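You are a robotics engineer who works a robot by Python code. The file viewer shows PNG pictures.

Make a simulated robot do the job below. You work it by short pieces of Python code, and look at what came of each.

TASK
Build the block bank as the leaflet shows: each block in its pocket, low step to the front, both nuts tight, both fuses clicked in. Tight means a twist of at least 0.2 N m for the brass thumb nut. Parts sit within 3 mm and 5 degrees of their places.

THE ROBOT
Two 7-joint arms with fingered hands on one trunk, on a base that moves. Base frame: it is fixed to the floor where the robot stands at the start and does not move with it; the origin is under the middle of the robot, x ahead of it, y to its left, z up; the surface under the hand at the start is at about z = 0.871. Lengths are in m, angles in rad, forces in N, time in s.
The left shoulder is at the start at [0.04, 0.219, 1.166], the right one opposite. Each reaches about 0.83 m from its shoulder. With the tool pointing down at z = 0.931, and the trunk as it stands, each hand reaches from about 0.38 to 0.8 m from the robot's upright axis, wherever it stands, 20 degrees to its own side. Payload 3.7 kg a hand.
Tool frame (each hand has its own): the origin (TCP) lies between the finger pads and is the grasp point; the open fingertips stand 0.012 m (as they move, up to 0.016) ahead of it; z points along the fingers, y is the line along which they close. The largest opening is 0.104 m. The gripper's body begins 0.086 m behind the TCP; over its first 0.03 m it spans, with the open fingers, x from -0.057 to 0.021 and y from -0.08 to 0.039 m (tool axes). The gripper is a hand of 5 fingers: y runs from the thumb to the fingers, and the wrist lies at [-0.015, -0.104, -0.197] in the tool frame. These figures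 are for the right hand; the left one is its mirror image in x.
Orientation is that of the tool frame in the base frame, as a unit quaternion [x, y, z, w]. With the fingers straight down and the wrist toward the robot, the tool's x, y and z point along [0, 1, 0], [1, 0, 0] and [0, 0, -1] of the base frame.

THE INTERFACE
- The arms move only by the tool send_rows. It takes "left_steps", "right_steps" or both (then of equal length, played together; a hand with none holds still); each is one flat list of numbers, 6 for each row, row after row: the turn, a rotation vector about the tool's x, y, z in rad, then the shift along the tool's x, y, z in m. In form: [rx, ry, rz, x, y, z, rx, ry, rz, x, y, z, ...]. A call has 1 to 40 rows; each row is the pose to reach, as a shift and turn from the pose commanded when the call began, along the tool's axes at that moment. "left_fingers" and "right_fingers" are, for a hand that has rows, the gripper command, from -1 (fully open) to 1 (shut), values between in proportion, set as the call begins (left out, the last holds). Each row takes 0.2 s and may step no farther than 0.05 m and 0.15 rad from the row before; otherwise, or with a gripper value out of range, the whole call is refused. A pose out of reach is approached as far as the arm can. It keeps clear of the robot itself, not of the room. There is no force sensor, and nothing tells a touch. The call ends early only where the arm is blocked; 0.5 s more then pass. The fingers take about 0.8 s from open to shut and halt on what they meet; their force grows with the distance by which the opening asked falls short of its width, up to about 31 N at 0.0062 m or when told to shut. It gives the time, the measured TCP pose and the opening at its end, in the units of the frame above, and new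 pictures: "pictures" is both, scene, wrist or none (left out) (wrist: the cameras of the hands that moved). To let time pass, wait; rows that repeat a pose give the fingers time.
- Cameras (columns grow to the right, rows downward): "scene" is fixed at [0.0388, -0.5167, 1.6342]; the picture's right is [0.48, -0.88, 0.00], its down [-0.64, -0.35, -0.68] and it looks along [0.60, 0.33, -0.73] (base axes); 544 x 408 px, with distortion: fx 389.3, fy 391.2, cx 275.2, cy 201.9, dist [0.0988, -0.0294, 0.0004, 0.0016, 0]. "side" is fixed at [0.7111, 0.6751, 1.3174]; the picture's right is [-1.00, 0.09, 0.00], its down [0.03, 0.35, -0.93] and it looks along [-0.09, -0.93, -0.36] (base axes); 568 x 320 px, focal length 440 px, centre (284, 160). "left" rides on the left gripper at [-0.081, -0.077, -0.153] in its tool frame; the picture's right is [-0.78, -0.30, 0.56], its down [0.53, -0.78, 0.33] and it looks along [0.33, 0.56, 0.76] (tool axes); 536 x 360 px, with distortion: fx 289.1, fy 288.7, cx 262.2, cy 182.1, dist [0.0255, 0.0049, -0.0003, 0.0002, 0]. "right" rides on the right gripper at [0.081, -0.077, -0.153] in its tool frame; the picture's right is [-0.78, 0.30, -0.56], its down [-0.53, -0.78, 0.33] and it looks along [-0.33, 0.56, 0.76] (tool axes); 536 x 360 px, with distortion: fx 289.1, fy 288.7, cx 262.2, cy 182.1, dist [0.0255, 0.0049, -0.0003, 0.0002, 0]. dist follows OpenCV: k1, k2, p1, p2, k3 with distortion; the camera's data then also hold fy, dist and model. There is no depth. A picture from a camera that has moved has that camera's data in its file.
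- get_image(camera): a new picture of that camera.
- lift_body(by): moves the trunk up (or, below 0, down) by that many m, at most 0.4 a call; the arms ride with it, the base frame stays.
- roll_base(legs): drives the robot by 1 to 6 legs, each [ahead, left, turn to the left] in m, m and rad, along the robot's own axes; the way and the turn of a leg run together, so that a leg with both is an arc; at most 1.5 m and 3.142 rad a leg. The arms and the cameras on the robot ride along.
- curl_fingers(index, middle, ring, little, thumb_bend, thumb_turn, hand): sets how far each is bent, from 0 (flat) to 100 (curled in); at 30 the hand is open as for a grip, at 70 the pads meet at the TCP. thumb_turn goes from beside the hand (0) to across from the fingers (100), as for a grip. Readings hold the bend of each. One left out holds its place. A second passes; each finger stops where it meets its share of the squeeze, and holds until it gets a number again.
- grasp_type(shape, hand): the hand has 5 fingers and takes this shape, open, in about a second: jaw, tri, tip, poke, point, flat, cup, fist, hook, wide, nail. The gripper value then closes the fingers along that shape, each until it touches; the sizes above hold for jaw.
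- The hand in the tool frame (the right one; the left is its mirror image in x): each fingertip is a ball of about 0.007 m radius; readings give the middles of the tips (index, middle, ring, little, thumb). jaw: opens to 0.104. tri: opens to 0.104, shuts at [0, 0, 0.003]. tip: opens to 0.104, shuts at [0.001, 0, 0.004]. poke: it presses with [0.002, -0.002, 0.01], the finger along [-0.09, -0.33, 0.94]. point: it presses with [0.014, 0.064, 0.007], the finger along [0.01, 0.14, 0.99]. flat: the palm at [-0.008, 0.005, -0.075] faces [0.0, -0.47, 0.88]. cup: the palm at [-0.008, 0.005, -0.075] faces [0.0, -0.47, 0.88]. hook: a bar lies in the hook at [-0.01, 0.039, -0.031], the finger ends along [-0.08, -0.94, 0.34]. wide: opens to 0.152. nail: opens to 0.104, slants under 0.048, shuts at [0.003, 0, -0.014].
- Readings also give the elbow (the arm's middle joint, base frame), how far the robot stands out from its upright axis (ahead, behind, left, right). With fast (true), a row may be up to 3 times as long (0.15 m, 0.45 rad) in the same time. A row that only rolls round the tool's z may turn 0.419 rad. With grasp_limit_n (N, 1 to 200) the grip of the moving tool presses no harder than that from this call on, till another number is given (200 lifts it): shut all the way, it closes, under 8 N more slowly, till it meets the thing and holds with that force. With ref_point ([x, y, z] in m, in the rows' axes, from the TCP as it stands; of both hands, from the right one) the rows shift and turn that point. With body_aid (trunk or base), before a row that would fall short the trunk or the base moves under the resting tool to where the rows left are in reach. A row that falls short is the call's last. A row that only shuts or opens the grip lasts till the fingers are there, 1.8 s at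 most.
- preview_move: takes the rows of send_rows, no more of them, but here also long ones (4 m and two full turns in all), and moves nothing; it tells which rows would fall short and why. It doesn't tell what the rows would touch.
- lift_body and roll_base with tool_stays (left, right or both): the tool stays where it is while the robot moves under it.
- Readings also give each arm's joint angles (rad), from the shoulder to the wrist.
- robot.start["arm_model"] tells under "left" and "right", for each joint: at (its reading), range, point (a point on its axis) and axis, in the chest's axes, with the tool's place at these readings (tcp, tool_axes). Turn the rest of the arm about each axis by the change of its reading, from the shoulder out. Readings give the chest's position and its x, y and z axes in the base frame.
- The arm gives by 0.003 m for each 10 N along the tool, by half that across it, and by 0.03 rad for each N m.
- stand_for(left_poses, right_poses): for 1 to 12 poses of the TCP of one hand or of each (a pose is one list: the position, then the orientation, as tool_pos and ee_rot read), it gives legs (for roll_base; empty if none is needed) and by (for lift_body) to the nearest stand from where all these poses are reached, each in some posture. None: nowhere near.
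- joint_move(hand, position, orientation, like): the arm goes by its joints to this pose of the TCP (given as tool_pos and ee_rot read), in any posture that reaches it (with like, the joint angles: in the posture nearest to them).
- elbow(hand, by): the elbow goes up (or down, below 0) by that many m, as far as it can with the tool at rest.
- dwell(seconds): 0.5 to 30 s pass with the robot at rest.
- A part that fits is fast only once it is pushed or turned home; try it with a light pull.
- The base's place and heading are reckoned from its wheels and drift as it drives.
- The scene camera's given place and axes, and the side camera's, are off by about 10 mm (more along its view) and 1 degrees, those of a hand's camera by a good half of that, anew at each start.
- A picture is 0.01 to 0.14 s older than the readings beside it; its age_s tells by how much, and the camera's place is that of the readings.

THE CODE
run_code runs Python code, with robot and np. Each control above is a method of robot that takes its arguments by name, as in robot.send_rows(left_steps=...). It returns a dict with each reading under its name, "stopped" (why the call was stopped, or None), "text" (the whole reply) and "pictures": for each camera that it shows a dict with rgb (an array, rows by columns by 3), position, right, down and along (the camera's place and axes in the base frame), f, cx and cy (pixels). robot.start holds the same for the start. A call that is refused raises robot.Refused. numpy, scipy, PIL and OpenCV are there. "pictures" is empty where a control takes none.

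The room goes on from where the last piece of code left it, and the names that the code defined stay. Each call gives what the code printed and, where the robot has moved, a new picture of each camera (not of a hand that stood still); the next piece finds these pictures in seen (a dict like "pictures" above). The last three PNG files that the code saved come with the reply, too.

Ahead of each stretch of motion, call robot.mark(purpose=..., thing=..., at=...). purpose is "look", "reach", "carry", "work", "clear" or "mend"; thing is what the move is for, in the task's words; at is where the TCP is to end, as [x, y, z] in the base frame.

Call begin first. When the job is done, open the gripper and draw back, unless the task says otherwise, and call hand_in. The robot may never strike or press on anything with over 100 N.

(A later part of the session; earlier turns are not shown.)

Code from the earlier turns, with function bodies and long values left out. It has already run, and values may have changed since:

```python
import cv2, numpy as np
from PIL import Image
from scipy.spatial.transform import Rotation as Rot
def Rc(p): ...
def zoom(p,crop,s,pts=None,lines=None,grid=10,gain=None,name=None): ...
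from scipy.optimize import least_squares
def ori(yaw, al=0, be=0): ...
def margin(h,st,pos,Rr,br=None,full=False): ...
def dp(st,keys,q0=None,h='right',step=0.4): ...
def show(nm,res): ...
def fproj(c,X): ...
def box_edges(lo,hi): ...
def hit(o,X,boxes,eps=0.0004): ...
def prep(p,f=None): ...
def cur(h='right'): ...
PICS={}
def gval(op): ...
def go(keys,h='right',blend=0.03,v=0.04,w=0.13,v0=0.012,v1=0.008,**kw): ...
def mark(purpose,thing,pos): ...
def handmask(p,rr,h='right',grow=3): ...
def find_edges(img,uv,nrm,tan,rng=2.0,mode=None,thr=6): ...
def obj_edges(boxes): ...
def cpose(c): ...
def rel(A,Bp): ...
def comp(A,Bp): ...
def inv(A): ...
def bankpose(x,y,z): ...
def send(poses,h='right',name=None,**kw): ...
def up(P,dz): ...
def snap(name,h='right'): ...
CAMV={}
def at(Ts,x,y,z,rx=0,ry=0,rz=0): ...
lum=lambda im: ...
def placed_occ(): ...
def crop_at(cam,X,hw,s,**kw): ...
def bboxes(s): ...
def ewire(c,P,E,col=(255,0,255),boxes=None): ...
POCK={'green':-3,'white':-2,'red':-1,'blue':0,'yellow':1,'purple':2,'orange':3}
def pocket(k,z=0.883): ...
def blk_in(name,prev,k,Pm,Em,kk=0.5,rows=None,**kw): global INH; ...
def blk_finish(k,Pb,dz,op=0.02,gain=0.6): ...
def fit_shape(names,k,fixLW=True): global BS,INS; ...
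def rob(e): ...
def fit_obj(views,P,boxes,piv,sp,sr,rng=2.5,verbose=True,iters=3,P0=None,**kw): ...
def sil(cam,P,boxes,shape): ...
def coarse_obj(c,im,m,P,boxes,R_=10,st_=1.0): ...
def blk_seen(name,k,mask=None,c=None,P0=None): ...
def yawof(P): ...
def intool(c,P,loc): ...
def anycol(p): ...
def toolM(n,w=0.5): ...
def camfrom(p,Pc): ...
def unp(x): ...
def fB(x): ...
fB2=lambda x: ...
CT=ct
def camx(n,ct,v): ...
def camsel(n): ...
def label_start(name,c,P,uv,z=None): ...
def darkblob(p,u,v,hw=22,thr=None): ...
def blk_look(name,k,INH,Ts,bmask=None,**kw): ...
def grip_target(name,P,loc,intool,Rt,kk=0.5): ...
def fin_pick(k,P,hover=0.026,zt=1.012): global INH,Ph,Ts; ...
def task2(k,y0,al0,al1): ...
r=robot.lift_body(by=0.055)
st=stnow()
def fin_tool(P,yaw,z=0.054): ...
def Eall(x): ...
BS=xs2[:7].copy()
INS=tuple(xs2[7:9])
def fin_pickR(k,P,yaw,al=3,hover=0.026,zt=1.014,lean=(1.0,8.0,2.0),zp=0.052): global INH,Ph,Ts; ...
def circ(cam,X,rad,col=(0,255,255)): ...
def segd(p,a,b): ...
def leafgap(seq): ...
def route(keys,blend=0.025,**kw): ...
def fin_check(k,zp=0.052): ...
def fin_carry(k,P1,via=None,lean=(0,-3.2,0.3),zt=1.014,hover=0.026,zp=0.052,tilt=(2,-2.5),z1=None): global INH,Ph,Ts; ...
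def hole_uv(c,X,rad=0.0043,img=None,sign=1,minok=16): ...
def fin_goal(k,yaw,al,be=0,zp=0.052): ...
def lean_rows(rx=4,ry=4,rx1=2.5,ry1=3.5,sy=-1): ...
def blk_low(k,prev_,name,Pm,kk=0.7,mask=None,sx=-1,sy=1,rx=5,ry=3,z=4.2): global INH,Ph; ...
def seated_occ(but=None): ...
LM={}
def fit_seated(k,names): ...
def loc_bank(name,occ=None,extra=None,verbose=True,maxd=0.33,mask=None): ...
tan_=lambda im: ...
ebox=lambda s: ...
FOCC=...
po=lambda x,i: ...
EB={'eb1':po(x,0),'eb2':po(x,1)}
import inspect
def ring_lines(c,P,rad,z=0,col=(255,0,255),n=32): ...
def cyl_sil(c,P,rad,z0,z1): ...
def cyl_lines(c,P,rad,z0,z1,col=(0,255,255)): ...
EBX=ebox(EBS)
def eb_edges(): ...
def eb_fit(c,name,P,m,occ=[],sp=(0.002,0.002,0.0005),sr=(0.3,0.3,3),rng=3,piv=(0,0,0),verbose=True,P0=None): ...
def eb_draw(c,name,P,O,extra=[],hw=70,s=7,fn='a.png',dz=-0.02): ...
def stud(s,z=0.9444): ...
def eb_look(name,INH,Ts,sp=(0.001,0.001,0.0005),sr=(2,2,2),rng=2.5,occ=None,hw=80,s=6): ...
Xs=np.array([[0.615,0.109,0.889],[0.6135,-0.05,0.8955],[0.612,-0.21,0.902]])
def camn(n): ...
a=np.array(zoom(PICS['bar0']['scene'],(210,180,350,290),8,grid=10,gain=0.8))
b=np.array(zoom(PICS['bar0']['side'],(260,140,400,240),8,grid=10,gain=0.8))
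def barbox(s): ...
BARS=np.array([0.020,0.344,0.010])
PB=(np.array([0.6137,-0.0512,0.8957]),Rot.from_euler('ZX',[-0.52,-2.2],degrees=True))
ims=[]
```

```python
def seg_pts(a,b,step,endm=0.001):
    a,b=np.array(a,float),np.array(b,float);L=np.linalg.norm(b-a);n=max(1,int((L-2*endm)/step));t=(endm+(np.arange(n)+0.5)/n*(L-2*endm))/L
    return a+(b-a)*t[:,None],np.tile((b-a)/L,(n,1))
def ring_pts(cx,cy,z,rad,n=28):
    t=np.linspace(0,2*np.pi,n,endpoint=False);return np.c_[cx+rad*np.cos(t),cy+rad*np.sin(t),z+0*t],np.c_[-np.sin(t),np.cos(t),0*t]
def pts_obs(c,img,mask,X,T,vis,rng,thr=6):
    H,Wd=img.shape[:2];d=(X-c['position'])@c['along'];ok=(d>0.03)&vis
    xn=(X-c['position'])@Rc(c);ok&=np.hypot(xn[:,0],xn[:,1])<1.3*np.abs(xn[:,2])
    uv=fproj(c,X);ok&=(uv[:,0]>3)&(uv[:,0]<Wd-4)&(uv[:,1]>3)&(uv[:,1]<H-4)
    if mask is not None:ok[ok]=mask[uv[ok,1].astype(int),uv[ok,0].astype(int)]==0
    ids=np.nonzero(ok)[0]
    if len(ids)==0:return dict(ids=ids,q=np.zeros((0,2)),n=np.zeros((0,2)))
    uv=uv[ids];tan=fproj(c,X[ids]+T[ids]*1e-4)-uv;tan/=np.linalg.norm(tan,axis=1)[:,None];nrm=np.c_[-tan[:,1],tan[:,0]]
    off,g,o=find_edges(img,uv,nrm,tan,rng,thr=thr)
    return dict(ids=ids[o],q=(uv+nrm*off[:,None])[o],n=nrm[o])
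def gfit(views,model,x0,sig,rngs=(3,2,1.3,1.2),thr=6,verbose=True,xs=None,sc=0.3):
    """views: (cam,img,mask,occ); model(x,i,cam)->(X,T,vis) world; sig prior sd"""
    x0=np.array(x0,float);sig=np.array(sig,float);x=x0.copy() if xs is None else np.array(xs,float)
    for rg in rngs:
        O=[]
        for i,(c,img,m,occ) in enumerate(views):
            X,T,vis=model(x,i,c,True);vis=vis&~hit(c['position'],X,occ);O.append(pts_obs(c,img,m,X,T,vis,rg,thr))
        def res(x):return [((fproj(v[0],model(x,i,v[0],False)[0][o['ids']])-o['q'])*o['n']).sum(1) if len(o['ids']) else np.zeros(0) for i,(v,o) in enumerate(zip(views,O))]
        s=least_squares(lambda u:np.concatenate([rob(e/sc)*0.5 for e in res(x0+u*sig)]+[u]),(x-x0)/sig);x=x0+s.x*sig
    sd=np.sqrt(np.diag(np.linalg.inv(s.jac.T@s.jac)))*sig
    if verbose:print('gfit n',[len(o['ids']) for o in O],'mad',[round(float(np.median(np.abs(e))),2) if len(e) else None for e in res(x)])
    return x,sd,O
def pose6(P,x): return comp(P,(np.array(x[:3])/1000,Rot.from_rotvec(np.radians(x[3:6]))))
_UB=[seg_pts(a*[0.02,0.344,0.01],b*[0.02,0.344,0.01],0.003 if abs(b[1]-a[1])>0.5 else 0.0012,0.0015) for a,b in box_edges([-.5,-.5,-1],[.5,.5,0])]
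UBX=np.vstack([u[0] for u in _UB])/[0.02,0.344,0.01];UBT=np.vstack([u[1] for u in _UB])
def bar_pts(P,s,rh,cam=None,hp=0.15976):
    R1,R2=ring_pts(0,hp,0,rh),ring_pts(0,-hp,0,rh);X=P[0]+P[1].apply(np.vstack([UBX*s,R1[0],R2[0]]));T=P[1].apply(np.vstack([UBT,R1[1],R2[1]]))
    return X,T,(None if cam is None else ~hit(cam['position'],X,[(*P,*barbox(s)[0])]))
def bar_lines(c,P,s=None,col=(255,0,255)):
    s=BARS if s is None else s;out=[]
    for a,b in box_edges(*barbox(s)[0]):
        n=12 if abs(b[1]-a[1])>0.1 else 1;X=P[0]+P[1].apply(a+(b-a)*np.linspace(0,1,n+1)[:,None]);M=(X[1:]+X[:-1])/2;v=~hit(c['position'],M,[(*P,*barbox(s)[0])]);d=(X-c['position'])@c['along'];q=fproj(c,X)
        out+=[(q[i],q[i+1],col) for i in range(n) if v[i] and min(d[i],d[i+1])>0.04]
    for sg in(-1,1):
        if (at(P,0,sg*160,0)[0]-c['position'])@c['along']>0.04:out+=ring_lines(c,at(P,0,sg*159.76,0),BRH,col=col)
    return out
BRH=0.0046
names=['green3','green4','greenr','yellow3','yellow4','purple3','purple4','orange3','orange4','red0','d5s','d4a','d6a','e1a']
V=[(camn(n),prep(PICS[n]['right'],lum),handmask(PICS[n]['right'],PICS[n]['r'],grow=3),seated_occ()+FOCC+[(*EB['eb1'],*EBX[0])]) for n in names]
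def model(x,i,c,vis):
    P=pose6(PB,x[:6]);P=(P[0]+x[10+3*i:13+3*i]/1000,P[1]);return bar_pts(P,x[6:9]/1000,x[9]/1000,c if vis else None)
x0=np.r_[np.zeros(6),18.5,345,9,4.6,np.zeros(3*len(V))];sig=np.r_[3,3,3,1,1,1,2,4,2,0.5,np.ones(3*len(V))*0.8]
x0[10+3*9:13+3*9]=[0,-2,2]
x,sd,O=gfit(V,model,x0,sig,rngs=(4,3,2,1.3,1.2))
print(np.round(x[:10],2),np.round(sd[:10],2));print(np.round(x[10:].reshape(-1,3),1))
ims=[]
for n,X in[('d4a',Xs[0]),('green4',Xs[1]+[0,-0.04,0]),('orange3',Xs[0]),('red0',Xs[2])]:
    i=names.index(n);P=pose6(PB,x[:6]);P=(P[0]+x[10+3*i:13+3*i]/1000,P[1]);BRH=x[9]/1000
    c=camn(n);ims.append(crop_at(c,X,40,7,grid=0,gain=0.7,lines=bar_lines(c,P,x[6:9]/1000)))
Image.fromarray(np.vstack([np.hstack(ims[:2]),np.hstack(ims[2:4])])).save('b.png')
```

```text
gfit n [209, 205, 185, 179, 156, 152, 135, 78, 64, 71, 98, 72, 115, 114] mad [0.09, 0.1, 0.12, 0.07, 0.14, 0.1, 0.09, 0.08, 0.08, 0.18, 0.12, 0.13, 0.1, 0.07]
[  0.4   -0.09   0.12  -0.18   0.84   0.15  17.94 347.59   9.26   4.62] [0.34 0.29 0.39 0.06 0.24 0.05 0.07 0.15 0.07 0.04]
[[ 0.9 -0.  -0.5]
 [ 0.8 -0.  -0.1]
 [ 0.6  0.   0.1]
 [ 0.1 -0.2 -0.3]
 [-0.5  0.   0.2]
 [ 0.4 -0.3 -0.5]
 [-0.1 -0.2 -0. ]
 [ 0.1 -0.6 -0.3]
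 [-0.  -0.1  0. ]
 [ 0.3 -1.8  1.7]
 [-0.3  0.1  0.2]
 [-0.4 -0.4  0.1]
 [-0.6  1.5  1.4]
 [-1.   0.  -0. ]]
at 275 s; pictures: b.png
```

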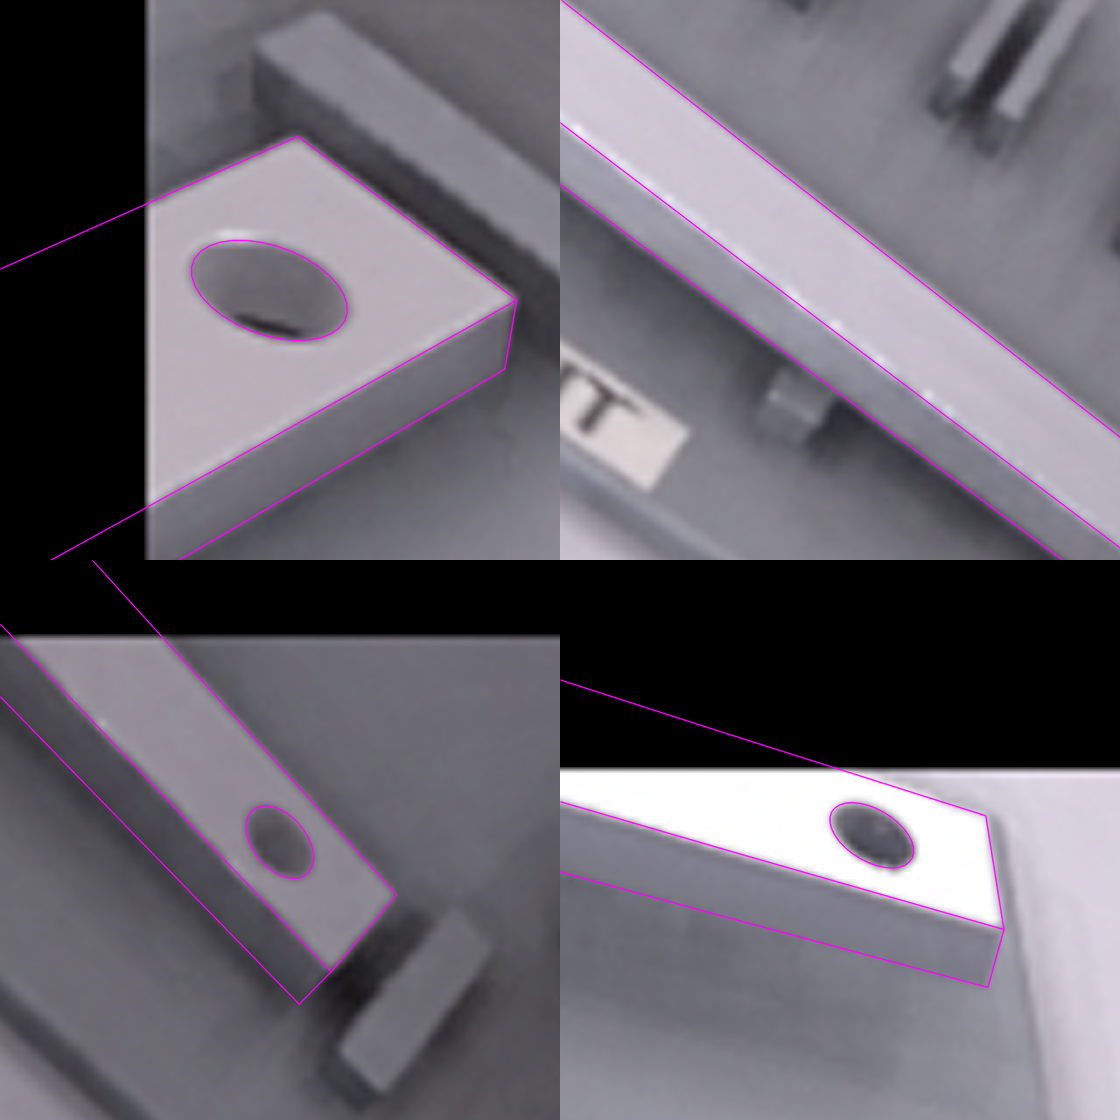

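```python
PB=pose6(PB,x[:6]);PB=(PB[0],Rot.from_euler('ZX',PB[1].as_euler('ZXY')[:2]));BARS=np.array([0.018,0.3476,0.0091]);BRH=0.00463
print(PB[0],PB[1].as_euler('ZXY',degrees=True),BS,bboxes(BS),INS)
B0=bankpose(0,0,0)
for k in sorted(POCK,key=POCK.get):
    P=LM.get(k,pocket(k));q=B0[1].inv().apply(P[0]+P[1].apply(np.array([[-0.0167,-0.0135,0.0645],[-0.0167,0.0135,0.0645]]))-B0[0]);print(k,k in LM,np.round(q*1000,1).tolist())
print(placed_occ())
ims=[np.array(zoom(PICS[n][cn],cr,s,grid=0,gain=0.6)) for n,cn,cr,s in[('e2c','side',(130,130,220,230),6),('blue3' if 'blue3' in PICS else 'red3','right',(215,200,305,300),6)]]
Image.fromarray(np.hstack(ims)).save('a.png')
print([k for k in PICS])
```

```text
1 ]), array([0.0295, 0.003 , 0.0345])), (array([ 0.7859, -0.0544,  0.    ]), Rotation.from_matrix(array([[ 1.    ,  0.0078,  0.    ],
                            [-0.0078,  1.    , -0.    ],
                            [-0.    ,  0.    ,  1.    ]])), [-0.004, -0.004, 0.88], [0.004, 0.004, 0.946]), (array([0.7884, 0.2656, 0.    ]), Rotation.from_matrix(array([[ 1.    ,  0.0078,  0.    ],
                            [-0.0078,  1.    , -0.    ],
                            [-0.    ,  0.    ,  1.    ]])), [-0.004, -0.004, 0.88], [0.004, 0.004, 0.946]), (array([0.7872, 0.1056, 0.883 ]), Rotation.from_matrix(array([[ 1.    ,  0.0078,  0.    ],
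                            [-0.0078,  1.    , -0.    ],
                            [-0.    ,  0.    ,  1.    ]])), array([ 0.0103, -0.0141, -0.001 ]), array([0.0236, 0.0141, 0.0338])), (array([0.7872, 0.1056, 0.883 ]), Rotation.from_matrix(array([[ 1.    ,  0.0078,  0.    ],
                            [-0.0078,  1.    , -0.    ],
                            [-0.    ,  0.    ,  1.    ]])), array([-0.0166, -0.0141, -0.001 ]), array([0.0123, 0.0141, 0.0392])), (array([0.7872, 0.1056, 0.883 ]), Rotation.from_matrix(array([[ 1.    ,  0.0078,  0.    ],
                            [-0.0078,  1.    , -0.    ],
                            [-0.    ,  0.    ,  1.    ]])), array([-0.0236, -0.0141, -0.001 ]), array([-0.0146,  0.0141,  0.0632])), (array([0.7868, 0.0656, 0.883 ]), Rotation.from_matrix(array([[ 1.    ,  0.0078,  0.    ],
                            [-0.0078,  1.    , -0.    ],
                            [-0.    ,  0.    ,  1.    ]])), array([ 0.0103, -0.0144, -0.001 ]), array([0.0237, 0.0144, 0.0337])), (array([0.7868, 0.0656, 0.883 ]), Rotation.from_matrix(array([[ 1.    ,  0.0078,  0.    ],
                            [-0.0078,  1.    , -0.    ],
                            [-0.    ,  0.    ,  1.    ]])), array([-0.0173, -0.0144, -0.001 ]), array([0.0123, 0.0144, 0.0392])), (array([0.7868, 0.0656, 0.883 ]), Rotation.from_matrix(array([[ 1.    ,  0.0078,  0.    ],
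                            [-0.0078,  1.    , -0.    ],
                            [-0.    ,  0.    ,  1.    ]])), array([-0.0237, -0.0144, -0.001 ]), array([-0.0153,  0.0144,  0.0639])), (array([0.7865, 0.0257, 0.883 ]), Rotation.from_matrix(array([[ 1.    ,  0.0078,  0.    ],
                            [-0.0078,  1.    , -0.    ],
                            [-0.    ,  0.    ,  1.    ]])), array([ 0.0103, -0.0144, -0.001 ]), array([0.0237, 0.0144, 0.0337])), (array([0.7865, 0.0257, 0.883 ]), Rotation.from_matrix(array([[ 1.    ,  0.0078,  0.    ],
                            [-0.0078,  1.    , -0.    ],
                            [-0.    ,  0.    ,  1.    ]])), array([-0.0173, -0.0144, -0.001 ]), array([0.0123, 0.0144, 0.0392])), (array([0.7865, 0.0257, 0.883 ]), Rotation.from_matrix(array([[ 1.    ,  0.0078,  0.    ],
                            [-0.0078,  1.    , -0.    ],
                            [-0.    ,  0.    ,  1.    ]])), array([-0.0237, -0.0144, -0.001 ]), array([-0.0153,  0.0144,  0.0639])), (array([ 0.7862, -0.0142,  0.883 ]), Rotation.from_matrix(array([[ 1.    ,  0.0078,  0.    ],
                            [-0.0078,  1.    , -0.    ],
                            [-0.    ,  0.    ,  1.    ]])), array([ 0.01  , -0.0144, -0.001 ]), array([0.024 , 0.0144, 0.034 ])), (array([ 0.7862, -0.0142,  0.883 ]), Rotation.from_matrix(array([[ 1.    ,  0.0078,  0.    ],
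                            [-0.0078,  1.    , -0.    ],
                            [-0.    ,  0.    ,  1.    ]])), array([-0.0176, -0.0144, -0.001 ]), array([0.012 , 0.0144, 0.0399])), (array([ 0.7862, -0.0142,  0.883 ]), Rotation.from_matrix(array([[ 1.    ,  0.0078,  0.    ],
                            [-0.0078,  1.    , -0.    ],
                            [-0.    ,  0.    ,  1.    ]])), array([-0.024 , -0.0144, -0.001 ]), array([-0.0156,  0.0144,  0.0654])), (array([0.7875, 0.1455, 0.883 ]), Rotation.from_matrix(array([[ 1.    ,  0.0078,  0.    ],
                            [-0.0078,  1.    , -0.    ],
                            [-0.    ,  0.    ,  1.    ]])), array([ 0.01  , -0.0144, -0.001 ]), array([0.024 , 0.0144, 0.034 ])), (array([0.7875, 0.1455, 0.883 ]), Rotation.from_matrix(array([[ 1.    ,  0.0078,  0.    ],
                            [-0.0078,  1.    , -0.    ],
                            [-0.    ,  0.    ,  1.    ]])), array([-0.0176, -0.0144, -0.001 ]), array([0.012 , 0.0144, 0.0399])), (array([0.7875, 0.1455, 0.883 ]), Rotation.from_matrix(array([[ 1.    ,  0.0078,  0.    ],
                            [-0.0078,  1.    , -0.    ],
                            [-0.    ,  0.    ,  1.    ]])), array([-0.024 , -0.0144, -0.001 ]), array([-0.0156,  0.0144,  0.0654])), (array([0.7878, 0.1854, 0.883 ]), Rotation.from_matrix(array([[ 1.    ,  0.0078,  0.    ],
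                            [-0.0078,  1.    , -0.    ],
                            [-0.    ,  0.    ,  1.    ]])), array([ 0.01  , -0.0144, -0.001 ]), array([0.024 , 0.0144, 0.034 ])), (array([0.7878, 0.1854, 0.883 ]), Rotation.from_matrix(array([[ 1.    ,  0.0078,  0.    ],
                            [-0.0078,  1.    , -0.    ],
                            [-0.    ,  0.    ,  1.    ]])), array([-0.0176, -0.0144, -0.001 ]), array([0.012 , 0.0144, 0.0399])), (array([0.7878, 0.1854, 0.883 ]), Rotation.from_matrix(array([[ 1.    ,  0.0078,  0.    ],
                            [-0.0078,  1.    , -0.    ],
                            [-0.    ,  0.    ,  1.    ]])), array([-0.024 , -0.0144, -0.001 ]), array([-0.0156,  0.0144,  0.0654])), (array([0.7881, 0.2254, 0.883 ]), Rotation.from_matrix(array([[ 1.    ,  0.0078,  0.    ],
                            [-0.0078,  1.    , -0.    ],
                            [-0.    ,  0.    ,  1.    ]])), array([ 0.01  , -0.0144, -0.001 ]), array([0.024 , 0.0144, 0.034 ])), (array([0.7881, 0.2254, 0.883 ]), Rotation.from_matrix(array([[ 1.    ,  0.0078,  0.    ],
                            [-0.0078,  1.    , -0.    ],
                            [-0.    ,  0.    ,  1.    ]])), array([-0.0176, -0.0144, -0.001 ]), array([0.012 , 0.0144, 0.0399])), (array([0.7881, 0.2254, 0.883 ]), Rotation.from_matrix(array([[ 1.    ,  0.0078,  0.    ],
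                            [-0.0078,  1.    , -0.    ],
                            [-0.    ,  0.    ,  1.    ]])), array([-0.024 , -0.0144, -0.001 ]), array([-0.0156,  0.0144,  0.0654])), (array([0.7884, 0.2653, 0.922 ]), Rotation.from_matrix(array([[ 1.    ,  0.0078,  0.    ],
                            [-0.0078,  1.    , -0.    ],
                            [-0.    ,  0.    ,  1.    ]])), array([-0.024 , -0.0145, -0.04  ]), array([0.024 , 0.0145, 0.001 ])), (array([ 0.7859, -0.0542,  0.922 ]), Rotation.from_matrix(array([[ 1.    ,  0.0078,  0.    ],
                            [-0.0078,  1.    , -0.    ],
                            [-0.    ,  0.    ,  1.    ]])), array([-0.024 , -0.0145, -0.04  ]), array([0.024 , 0.0145, 0.001 ]))]
['d1h', 'd1g0', 'd1g1', 'd1s', 'd1a', 'd1b', 'd1c', 'd1d', 'd1e', 'd1f', 'd2g0', 'd2g1', 'd2s', 'd2a', 'd2b', 'd2c', 'd2d', 'd2e', 'd2f', 'd3g0', 'd3g1', 'd3s', 'd3a', 'd3b', 'd3c', 'd3d', 'd3e', 'd3f', 'd3g', 'd4g0', 'd4g1', 'd4s', 'd4a', 'd4b', 'd5g0', 'd5g1', 'd5s', 'd5a', 'd5b', 'd6g0', 'd6g1', 'd6s', 'd6a', 'd6b', 'd6z', 'blue0', 'blue1', 'blue2', 'blue3', 'blue4', 'blue5', 'blue6', 'blued', 'bluer', 'red0', 'red1', 'red2', 'red3', 'red4', 'red5', 'redd', 'redr', 'white0', 'white1', 'white2', 'white3', 'white4', 'white5', 'whited', 'whiter', 'green0', 'green1', 'green2', 'green3', 'green4', 'green5', 'greend', 'greenr', 'yellow1', 'yellow2', 'yellow3', 'yellow4', 'yellow5', 'yellowd', 'yellowr', 'purple1', 'purple2', 'purple3', 'purple4', 'purple5', 'purpled', 'purpler', 'orange1', 'orange2', 'orange3', 'orange4', 'orange5', 'orange6', 'orange7', 'orange8', 'oranged', 'oranger', 'now0', 'e2a', 'e2b', 'e2c', 'e2d', 'e2e', 'e2f', 'e2r', 'e1a', 'e1b', 'e1c', 'e1d', 'e1e', 'e1f', 'e1g', 'e1r', 'bar0']
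at 275 s; pictures: a.png
```

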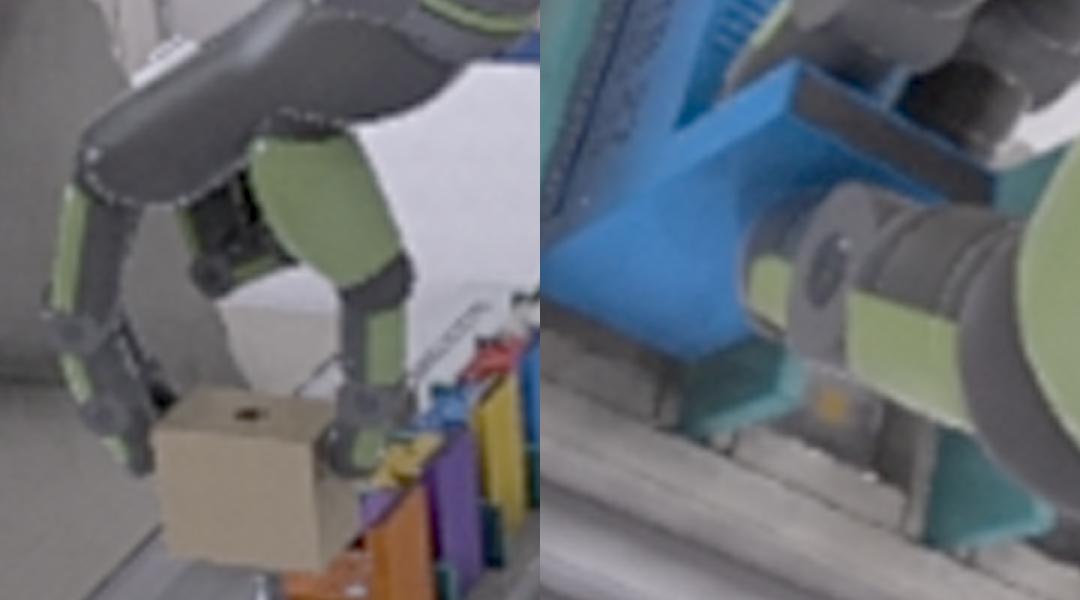

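```python
print(PB[0],PB[1].as_euler('ZXY',degrees=True),BS)
for k in sorted(POCK,key=POCK.get):
    P=LM.get(k,pocket(k));q=B0[1].inv().apply(P[0]+P[1].apply(np.array([[-0.0167,-0.0135,0.0645],[-0.0167,0.0135,0.0645]]))-B0[0]);print(k,k in LM,np.round(q*1000,1).tolist())
print([np.round(o[3]*1000,1).tolist()+[round(o[0][2],4)] for o in placed_occ()[:6]])
ims=[np.array(zoom(PICS[n][cn],cr,s,grid=0,gain=0.6)) for n,cn,cr,s in[('e2a','right',(220,240,320,330),6),('oranger','right',(220,210,320,300),6)]]
ims2=[np.array(zoom(PICS[n][cn],cr,s,grid=0,gain=0.6)) for n,cn,cr,s in[('blue2','side',(160,110,260,200),6),('d6a','side',(130,130,230,220),6)]]
Image.fromarray(np.vstack([np.hstack(ims),np.hstack(ims2)])).save('a.png')
```

```text
[ 0.6141 -0.0513  0.8958] [-0.3699 -2.3749  0.    ] [0.0459 0.0269 0.033  0.0389 0.0644 0.0119 0.0063]
green True [[-16.9, -132.8, 947.1], [-17.0, -105.8, 947.0]]
white True [[-17.8, -92.7, 947.8], [-17.5, -65.7, 947.7]]
red True [[-17.0, -52.8, 948.1], [-16.6, -25.8, 947.9]]
blue True [[-17.1, -13.1, 948.4], [-17.1, 13.9, 948.3]]
yellow True [[-16.3, 26.5, 947.9], [-16.6, 53.5, 947.9]]
purple True [[-17.5, 66.9, 947.0], [-17.5, 93.9, 947.1]]
orange True [[-17.4, 106.3, 946.8], [-17.5, 133.3, 946.9]]
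[[29.5, 3.0, 34.5, np.float64(0.8832)], [29.5, 3.0, 34.5, np.float64(0.8832)], [29.5, 3.0, 34.5, np.float64(0.8832)], [29.5, 3.0, 34.5, np.float64(0.8832)], [29.5, 3.0, 34.5, np.float64(0.8832)], [29.5, 3.0, 34.5, np.float64(0.8832)]]
at 275 s; pictures: a.png
```

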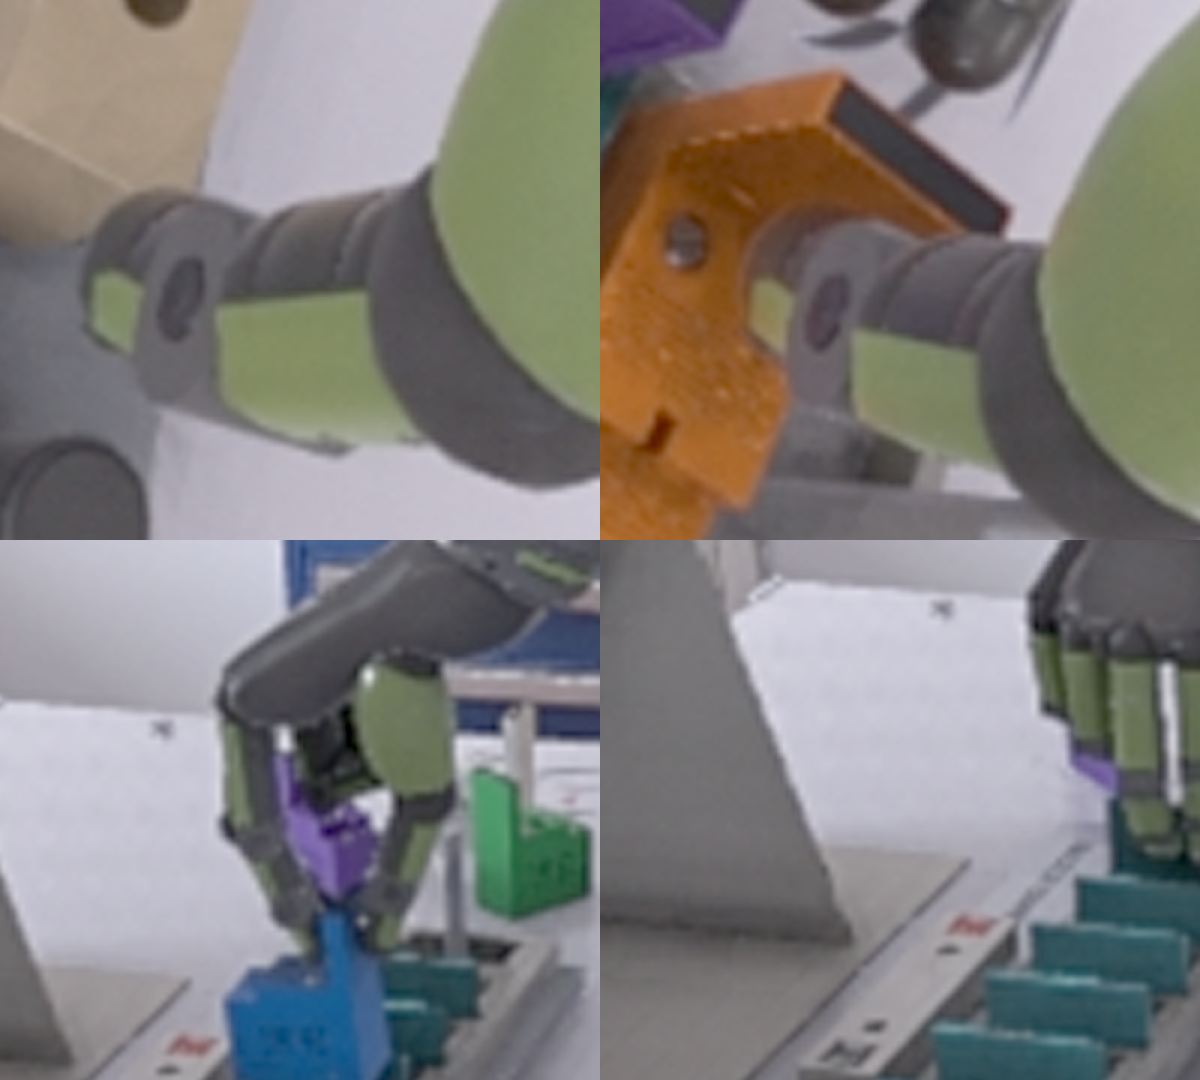

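```python
GY=20.2
Rg=PB[1]*ori(0,1.5,0);Gb=(at(PB,0,GY,-4.2)[0]-Rg.apply([0.0005,-0.001,0.0036]),Rg);ITb=rel(Gb,PB)
print(Gb[0])
def bartarget(z,roll=0,pitch=0,yaw=0,x=0,y=0):
    """bar pose (origin top centre) whose bottom centre is z mm above the stud tops"""
    return at(at(bankpose(0,0,0.9444),x,y,z,0,0,yaw),0,0,0,pitch,0,0)
def barT(z,roll=0,pitch=0,yaw=0,x=0,y=0): return at(at(bartarget(z,0,pitch,yaw,x,y),0,0,0,0,roll,0),0,0,BARS[2]*1000)
for roll in(0,15):
    Pt=barT(5,roll);T=comp(Pt,inv(ITb));c=camfrom(PICS['e1r']['right'],comp(T,CT))
    print(roll,T[0],T[1].as_matrix()[:,2],margin('right',st,*T,1),[np.round(fproj(c,at(Pt,0,y,0)[0][None])[0]).tolist() for y in(174,160,100,20,-40,-100,-160)],fproj(c,stud(1)[0][None]),fproj(c,stud(-1)[0][None]))
q=np.array(r['right_joint angles'])
show('a',dp(st,[(*cur()[0],0,2,0),(0.786,-0.054,0.975,0,2,0),(0.615,-0.031,0.96,0,1.5,0),(*Gb[0],0,1.5,2.4),(0.615,-0.031,0.98,0,1.5,0),(0.787,0.126,0.98,0,16,0),(0.787,0.126,0.945,0,16,0)],q))
Image.fromarray(PICS['e1e']['right']['rgb']).resize((1072,720)).save('a.png')
```

```text
[ 0.6153 -0.0316  0.8944]
0 [0.7884 0.1253 0.9579] [-0.0262  0.0002 -0.9997] 0.7014782093448644 [[-1.0, 66.0], [34.0, 87.0], [152.0, 160.0], [267.0, 231.0], [334.0, 273.0], [390.0, 308.0], [437.0, 337.0]] [[ 35.9766 103.5714]] [[420.2626 335.5281]]
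15 [0.7906 0.1252 0.9573] [-0.284   0.0022 -0.9588] 0.798934442585892 [[-1.0, 66.0], [34.0, 87.0], [152.0, 160.0], [267.0, 231.0], [334.0, 273.0], [390.0, 308.0], [437.0, 337.0]] [[ 37.8717 101.7746]] [[420.4572 333.9219]]
a A+p 0.15 -> A+p
at 275 s; pictures: a.png
```

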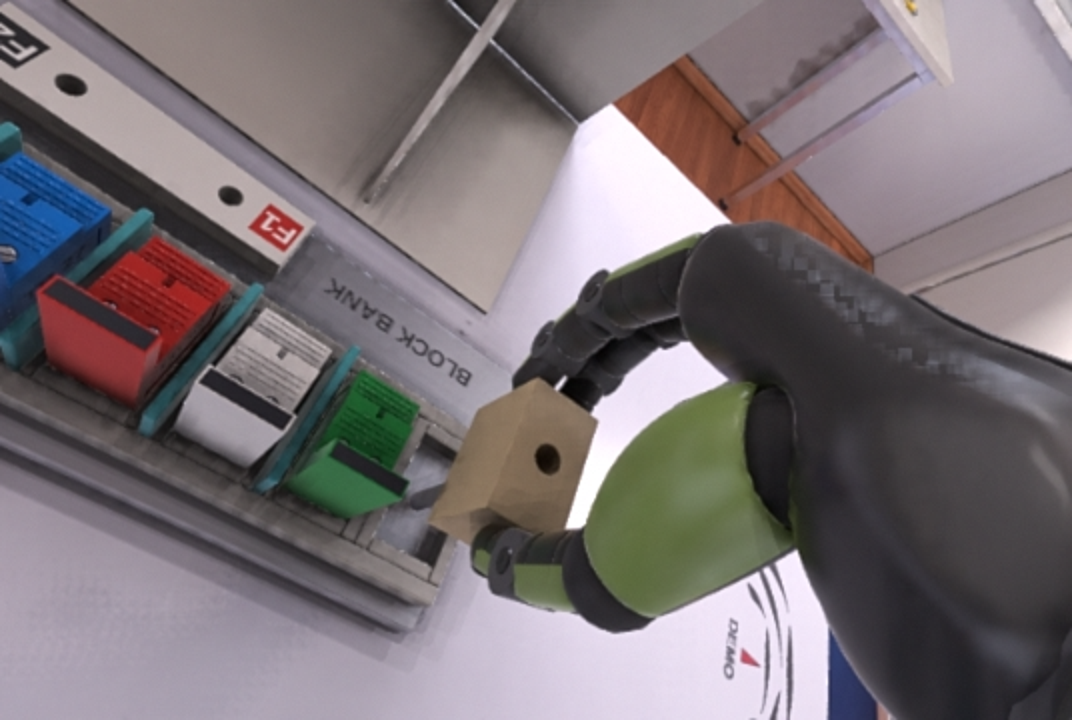

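```python
p0,R0=cur()
keys=[(p0+[0,0,0.058],R0),(Gb[0]+[0.025,-0.003,0.07],Gb[1]),up(Gb,0.026)]
seq=route(keys,blend=0.022);print([np.round(s[0],3).tolist() for s in seq])
mark('reach','bar',Gb[0])
send(seq,name='b1')
def bar_fit(views,P,sp=(1.5,1.5,1.5),sr=(0.3,0.3,0.3),rngs=(4,2.5,1.5,1.2),piv=(0,20,0),verbose=True,thr=6):
    P_=at(P,*piv);back=lambda x:at(pose6(P_,x),*(-np.array(piv)))
    x,sd,O=gfit(views,lambda x,i,c,vis:bar_pts(back(x),BARS,BRH,c if vis else None),np.zeros(6),np.r_[sp,sr],rngs=rngs,verbose=verbose,thr=thr)
    if verbose:print('bar d',np.round(x,2),'sd',np.round(sd,2))
    return back(x),O
def hview(c,name,occ=[],m=None): return (c,prep(PICS[name]['right'],lum),handmask(PICS[name]['right'],PICS[name]['r'],grow=2) if m is None else m,occ)
c=camsel('b1');P,O=bar_fit([hview(c,'b1')],PB)
print(intool(c,P,[0,GY/1000,0]))
zoom(dict(c,rgb=PICS['b1']['right']['rgb']),(0,0,536,360),2.4,lines=bar_lines(c,P),grid=0,name='a.png');
```

```text
rows 9 leaflet gap 0.132 every row is in reach
[[0.786, -0.055, 0.93], [0.786, -0.055, 0.958], [0.755, -0.051, 0.971], [0.716, -0.045, 0.969], [0.678, -0.04, 0.967], [0.646, -0.035, 0.961], [0.629, -0.033, 0.944], [0.62, -0.032, 0.929], [0.615, -0.032, 0.92]]
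t 278.5 rows 9 W [ 0.6187 -0.0324  0.9213] err mm [ 3.4 -0.8  0.9] deg [ 0.19 -0.03  0.04] gap 0.0557 q [2.251, 0.749, 1.873, 2.325, 2.45, 1.014, 0.714] chest 1.2204
gfit n [328] mad [0.12]
bar d [-0.76 -1.12 -0.15  0.32  0.56 -0.13] sd [0.11 0.22 0.26 0.12 0.24 0.05]
[ 0.82 -2.86 26.03]
at 278 s; pictures: scene, right, side, a.png
```

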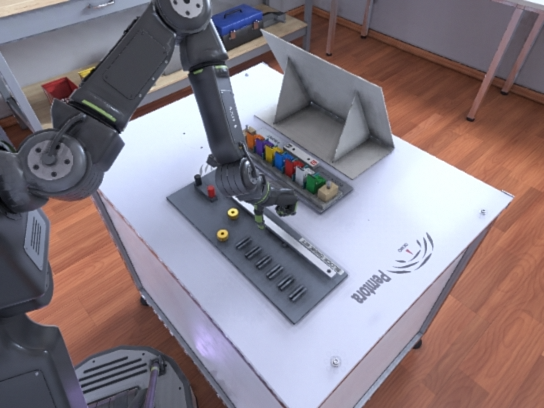

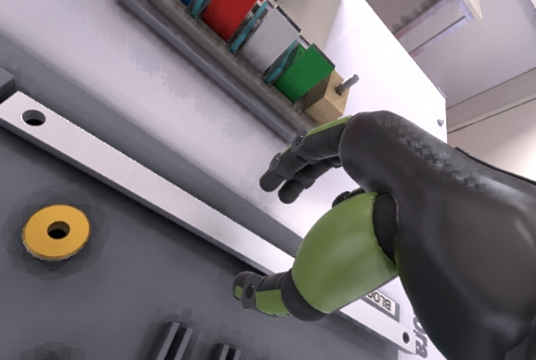

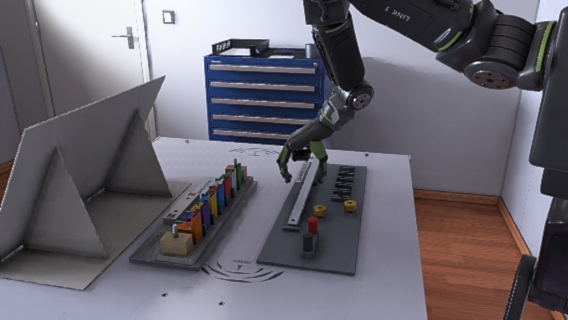

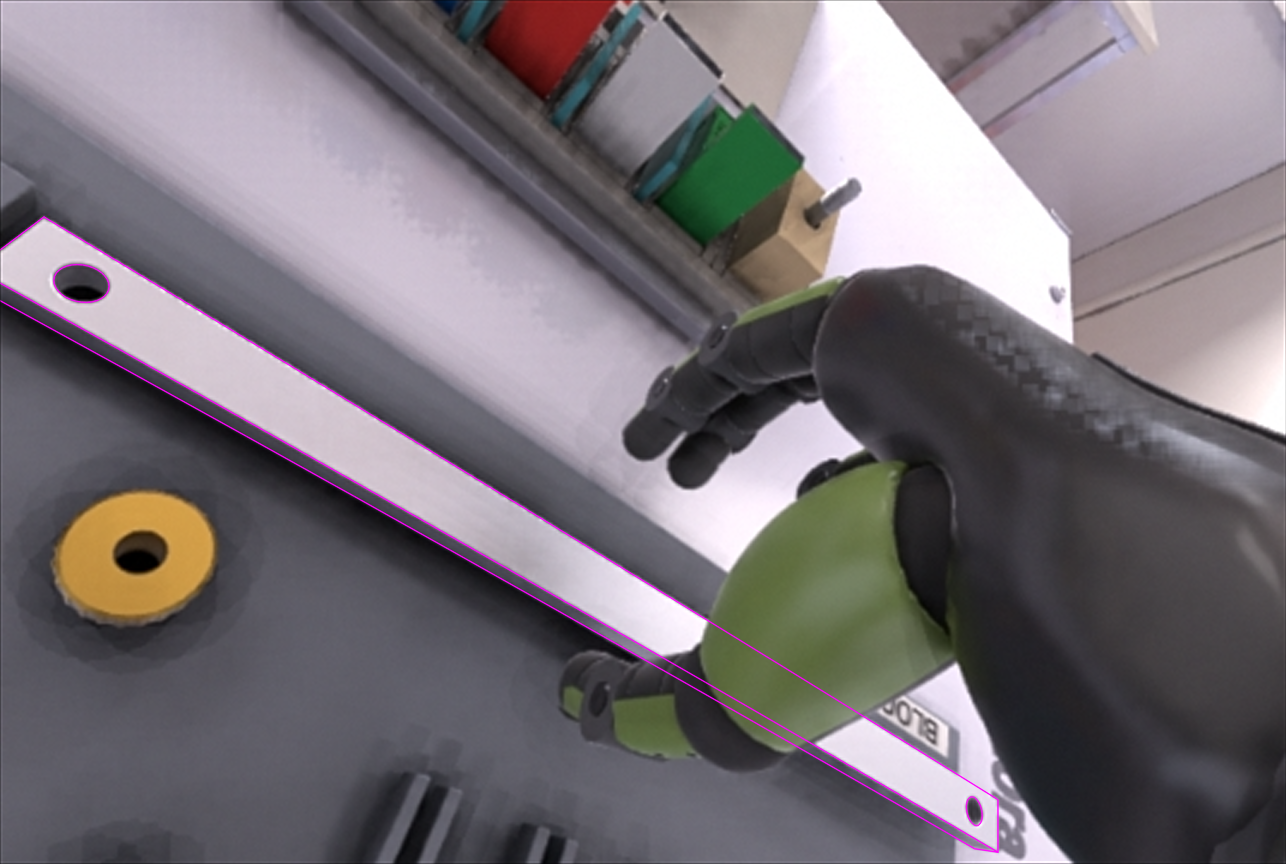

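```python
CAMV['b1']=c;PB1=P
Rg=P[1]*ori(0,1.5,0);G=grip_target('b1',P,[0,GY/1000,-0.0040],[0.0005,-0.001,0.0036],Rg);print(G[0])
mark('reach','bar',G[0])
go([(G[0]+[0,0,0.012],G[1]),G],blend=0.006,v=0.014,v1=0.005,fing=gval(0.03),name='b2')
c=camsel('b2');P,O=bar_fit([hview(c,'b2')],PB1);CAMV['b2']=c
print(intool(c,P,[0,GY/1000,-0.004]),np.degrees(rel(comp(cpose(c),inv(CT)),(P[0],P[1]*ori(0,1.5,0)))[1].as_rotvec()),r['right_fingertips'])
zoom(dict(c,rgb=PICS['b2']['right']['rgb']),(0,0,536,360),2.4,lines=bar_lines(c,P),grid=0,name='a.png');
```

```text
[ 0.6137 -0.0326  0.8942]
t 279.6 rows 3 W [ 0.6129 -0.0335  0.8948] err mm [-0.8 -1.   0.6] deg [-0.32  0.13  0.19] gap 0.0308 q [2.203, 0.82, 1.96, 2.295, 2.52, 1.019, 0.651] chest 1.2205
gfit n [249] mad [0.1]
bar d [ 0.31 -0.48  1.    0.05  0.44 -0.08] sd [0.23 0.21 0.49 0.18 0.23 0.09]
[0.34 0.52 2.59] [0.381  0.2123 0.1658] [[0.0099, 0.0215, 0.0035], [-0.009, 0.0203, 0.0041], [-0.0256, -0.0061, -0.0553], [-0.0368, -0.0083, -0.0628], [0.0001, -0.0227, 0.0028]]
at 280 s; pictures: scene, right, side, a.png
```

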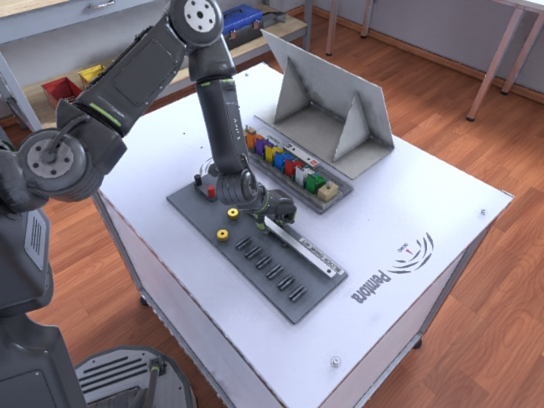

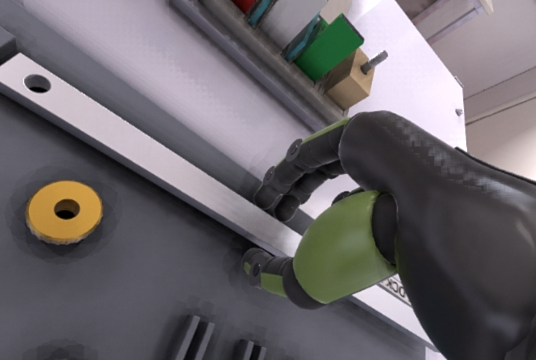

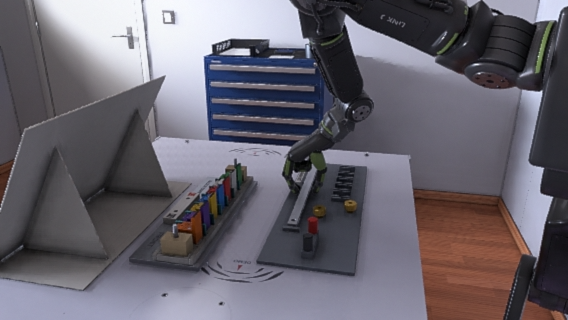

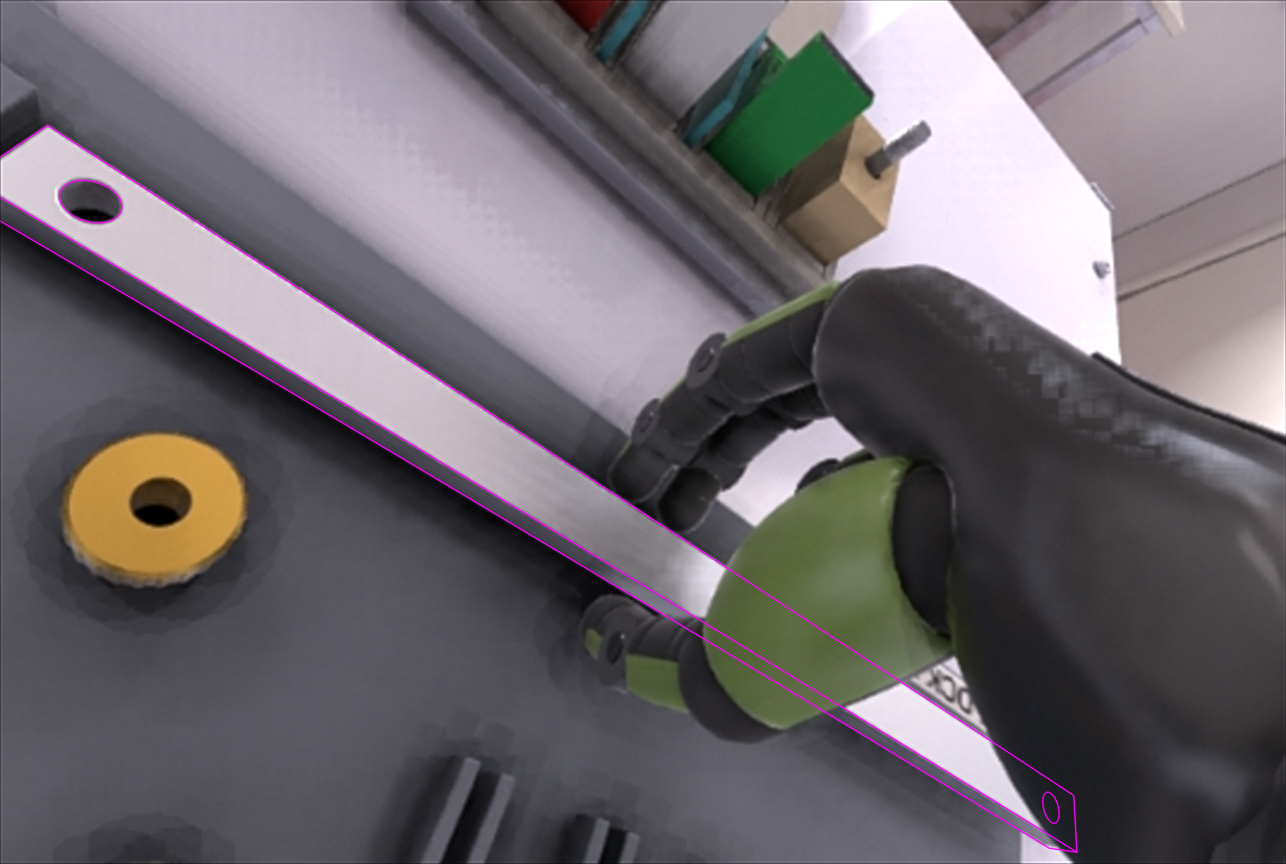

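```python
p0,R0=cur()
send([(p0+[0.001,0,0.0002],R0)],fing=1,limit=18,name='b3')
c=camsel('b3');P3,O=bar_fit([hview(c,'b3')],P,sr=(1,2,1));CAMV['b3']=c
def bar_in(c,P):print('in tool',intool(c,P,[0,GY/1000,-0.004]),np.round(np.degrees(rel(comp(cpose(c),inv(CT)),(P[0],P[1]*ori(0,1.5,0)))[1].as_rotvec()),2),[r['right_fingertips'][i] for i in(0,1,4)])
bar_in(c,P3)
zoom(dict(c,rgb=PICS['b3']['right']['rgb']),(0,0,536,360),2.4,lines=bar_lines(c,P3),grid=0,name='a.png');
```

```text
t 280.3 rows 1 W [ 0.6136 -0.0333  0.8957] err mm [-1.1 -0.8  1.3] deg [-0.23  0.06  0.19] gap 0.0134 q [2.204, 0.819, 1.957, 2.292, 2.515, 1.018, 0.656] chest 1.2205
gfit n [245] mad [0.06]
bar d [-0.51  0.27  0.1   0.05  0.64  0.38] sd [0.24 0.23 0.52 0.25 0.34 0.12]
in tool [ 0.51 -0.9   3.08] [ 1.06  0.21 -0.22] [[0.0093, 0.0146, 0.0041], [-0.0089, 0.0147, 0.0044], [0.0005, -0.0173, 0.0034]]
at 280 s; pictures: scene, right, side, a.png
```

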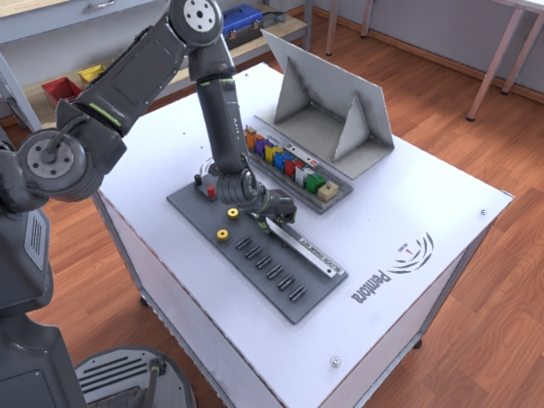

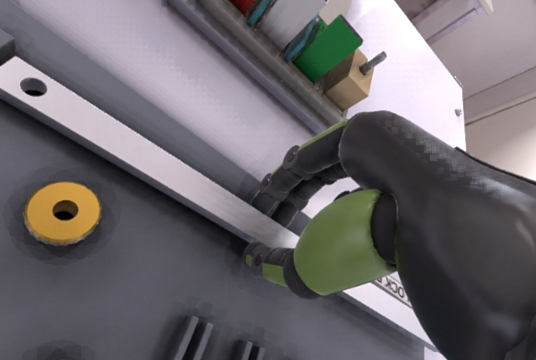

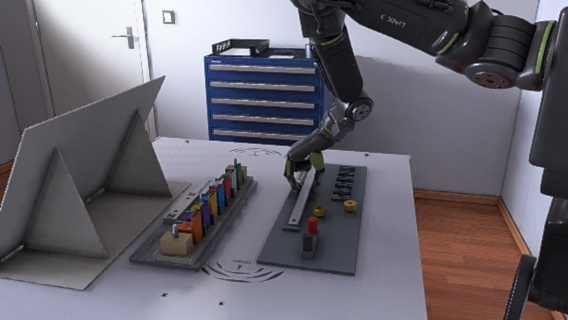

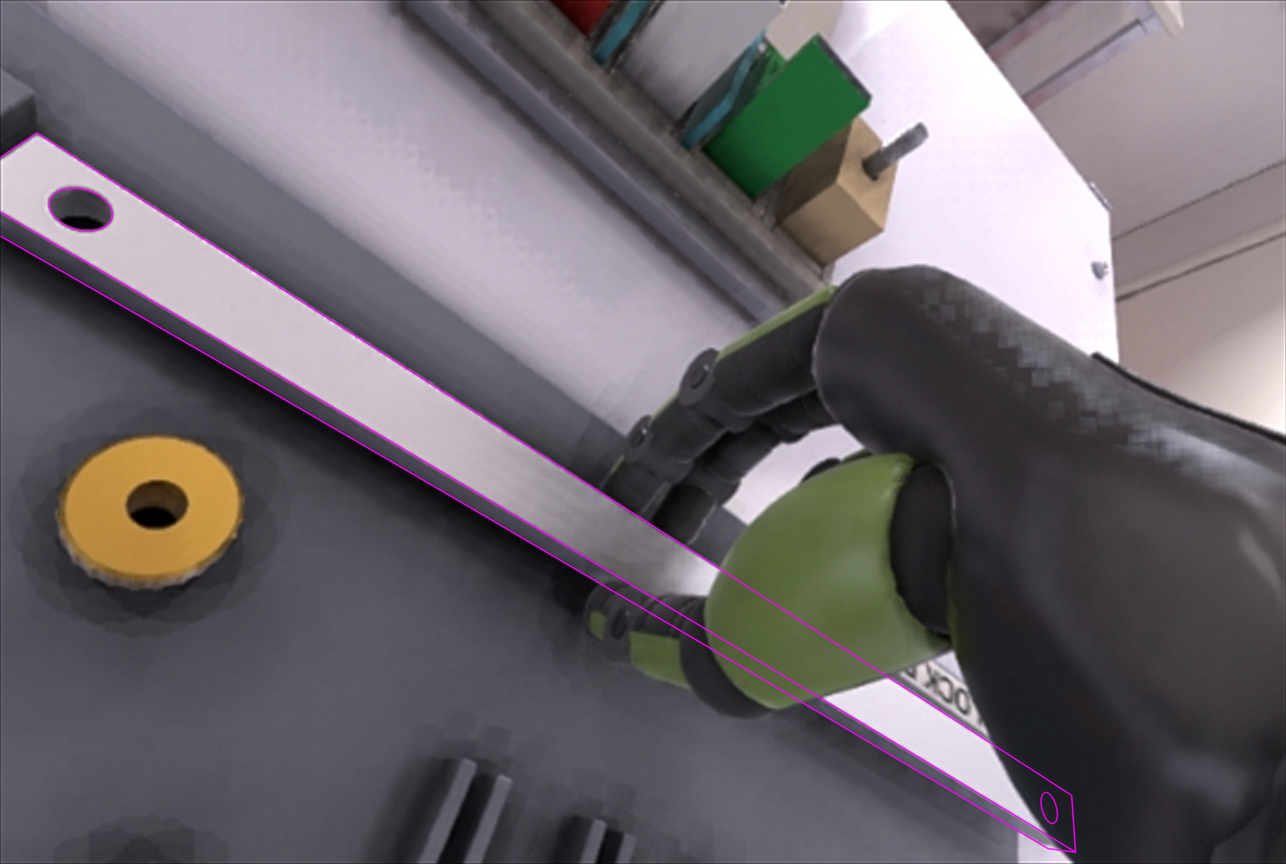

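```python
INH=rel(cpose(c),P3);IT=rel(comp(cpose(c),inv(CT)),P3)
Tend=comp(barT(-6,11),inv(IT));mark('carry','bar',Tend[0])
p0,R0=cur()
go([(p0+[0,0,0.05],R0)],v=0.02,v0=0.008,name='b4')
c=camsel('b4');P,O=bar_fit([hview(c,'b4')],comp(cpose(c),INH),sr=(2,3,1.5),rngs=(7,5,3,1.5,1.2));CAMV['b4']=c;bar_in(c,P)
zoom(dict(c,rgb=PICS['b4']['right']['rgb']),(0,0,536,360),2.4,lines=bar_lines(c,P),grid=0,name='a.png');
```

```text
t 281.6 rows 4 W [ 0.6165 -0.0337  0.9439] err mm [ 1.8 -1.2 -0.5] deg [-0.25  0.22  0.18] gap 0.0125 q [2.302, 0.689, 1.789, 2.347, 2.36, 0.984, 0.775] chest 1.2211
gfit n [158] mad [0.65]
bar d [ -0.75  -5.63   0.58   5.87 -19.18   0.68] sd [0.32 0.42 0.49 0.24 0.9  0.07]
in tool [-4.72 -0.33  2.26] [-18.11   6.1   -0.95] [[0.0085, 0.0136, 0.0032], [-0.0081, 0.0126, 0.0047], [0.0003, -0.0141, 0.0033]]
at 282 s; pictures: scene, right, side, a.png
```

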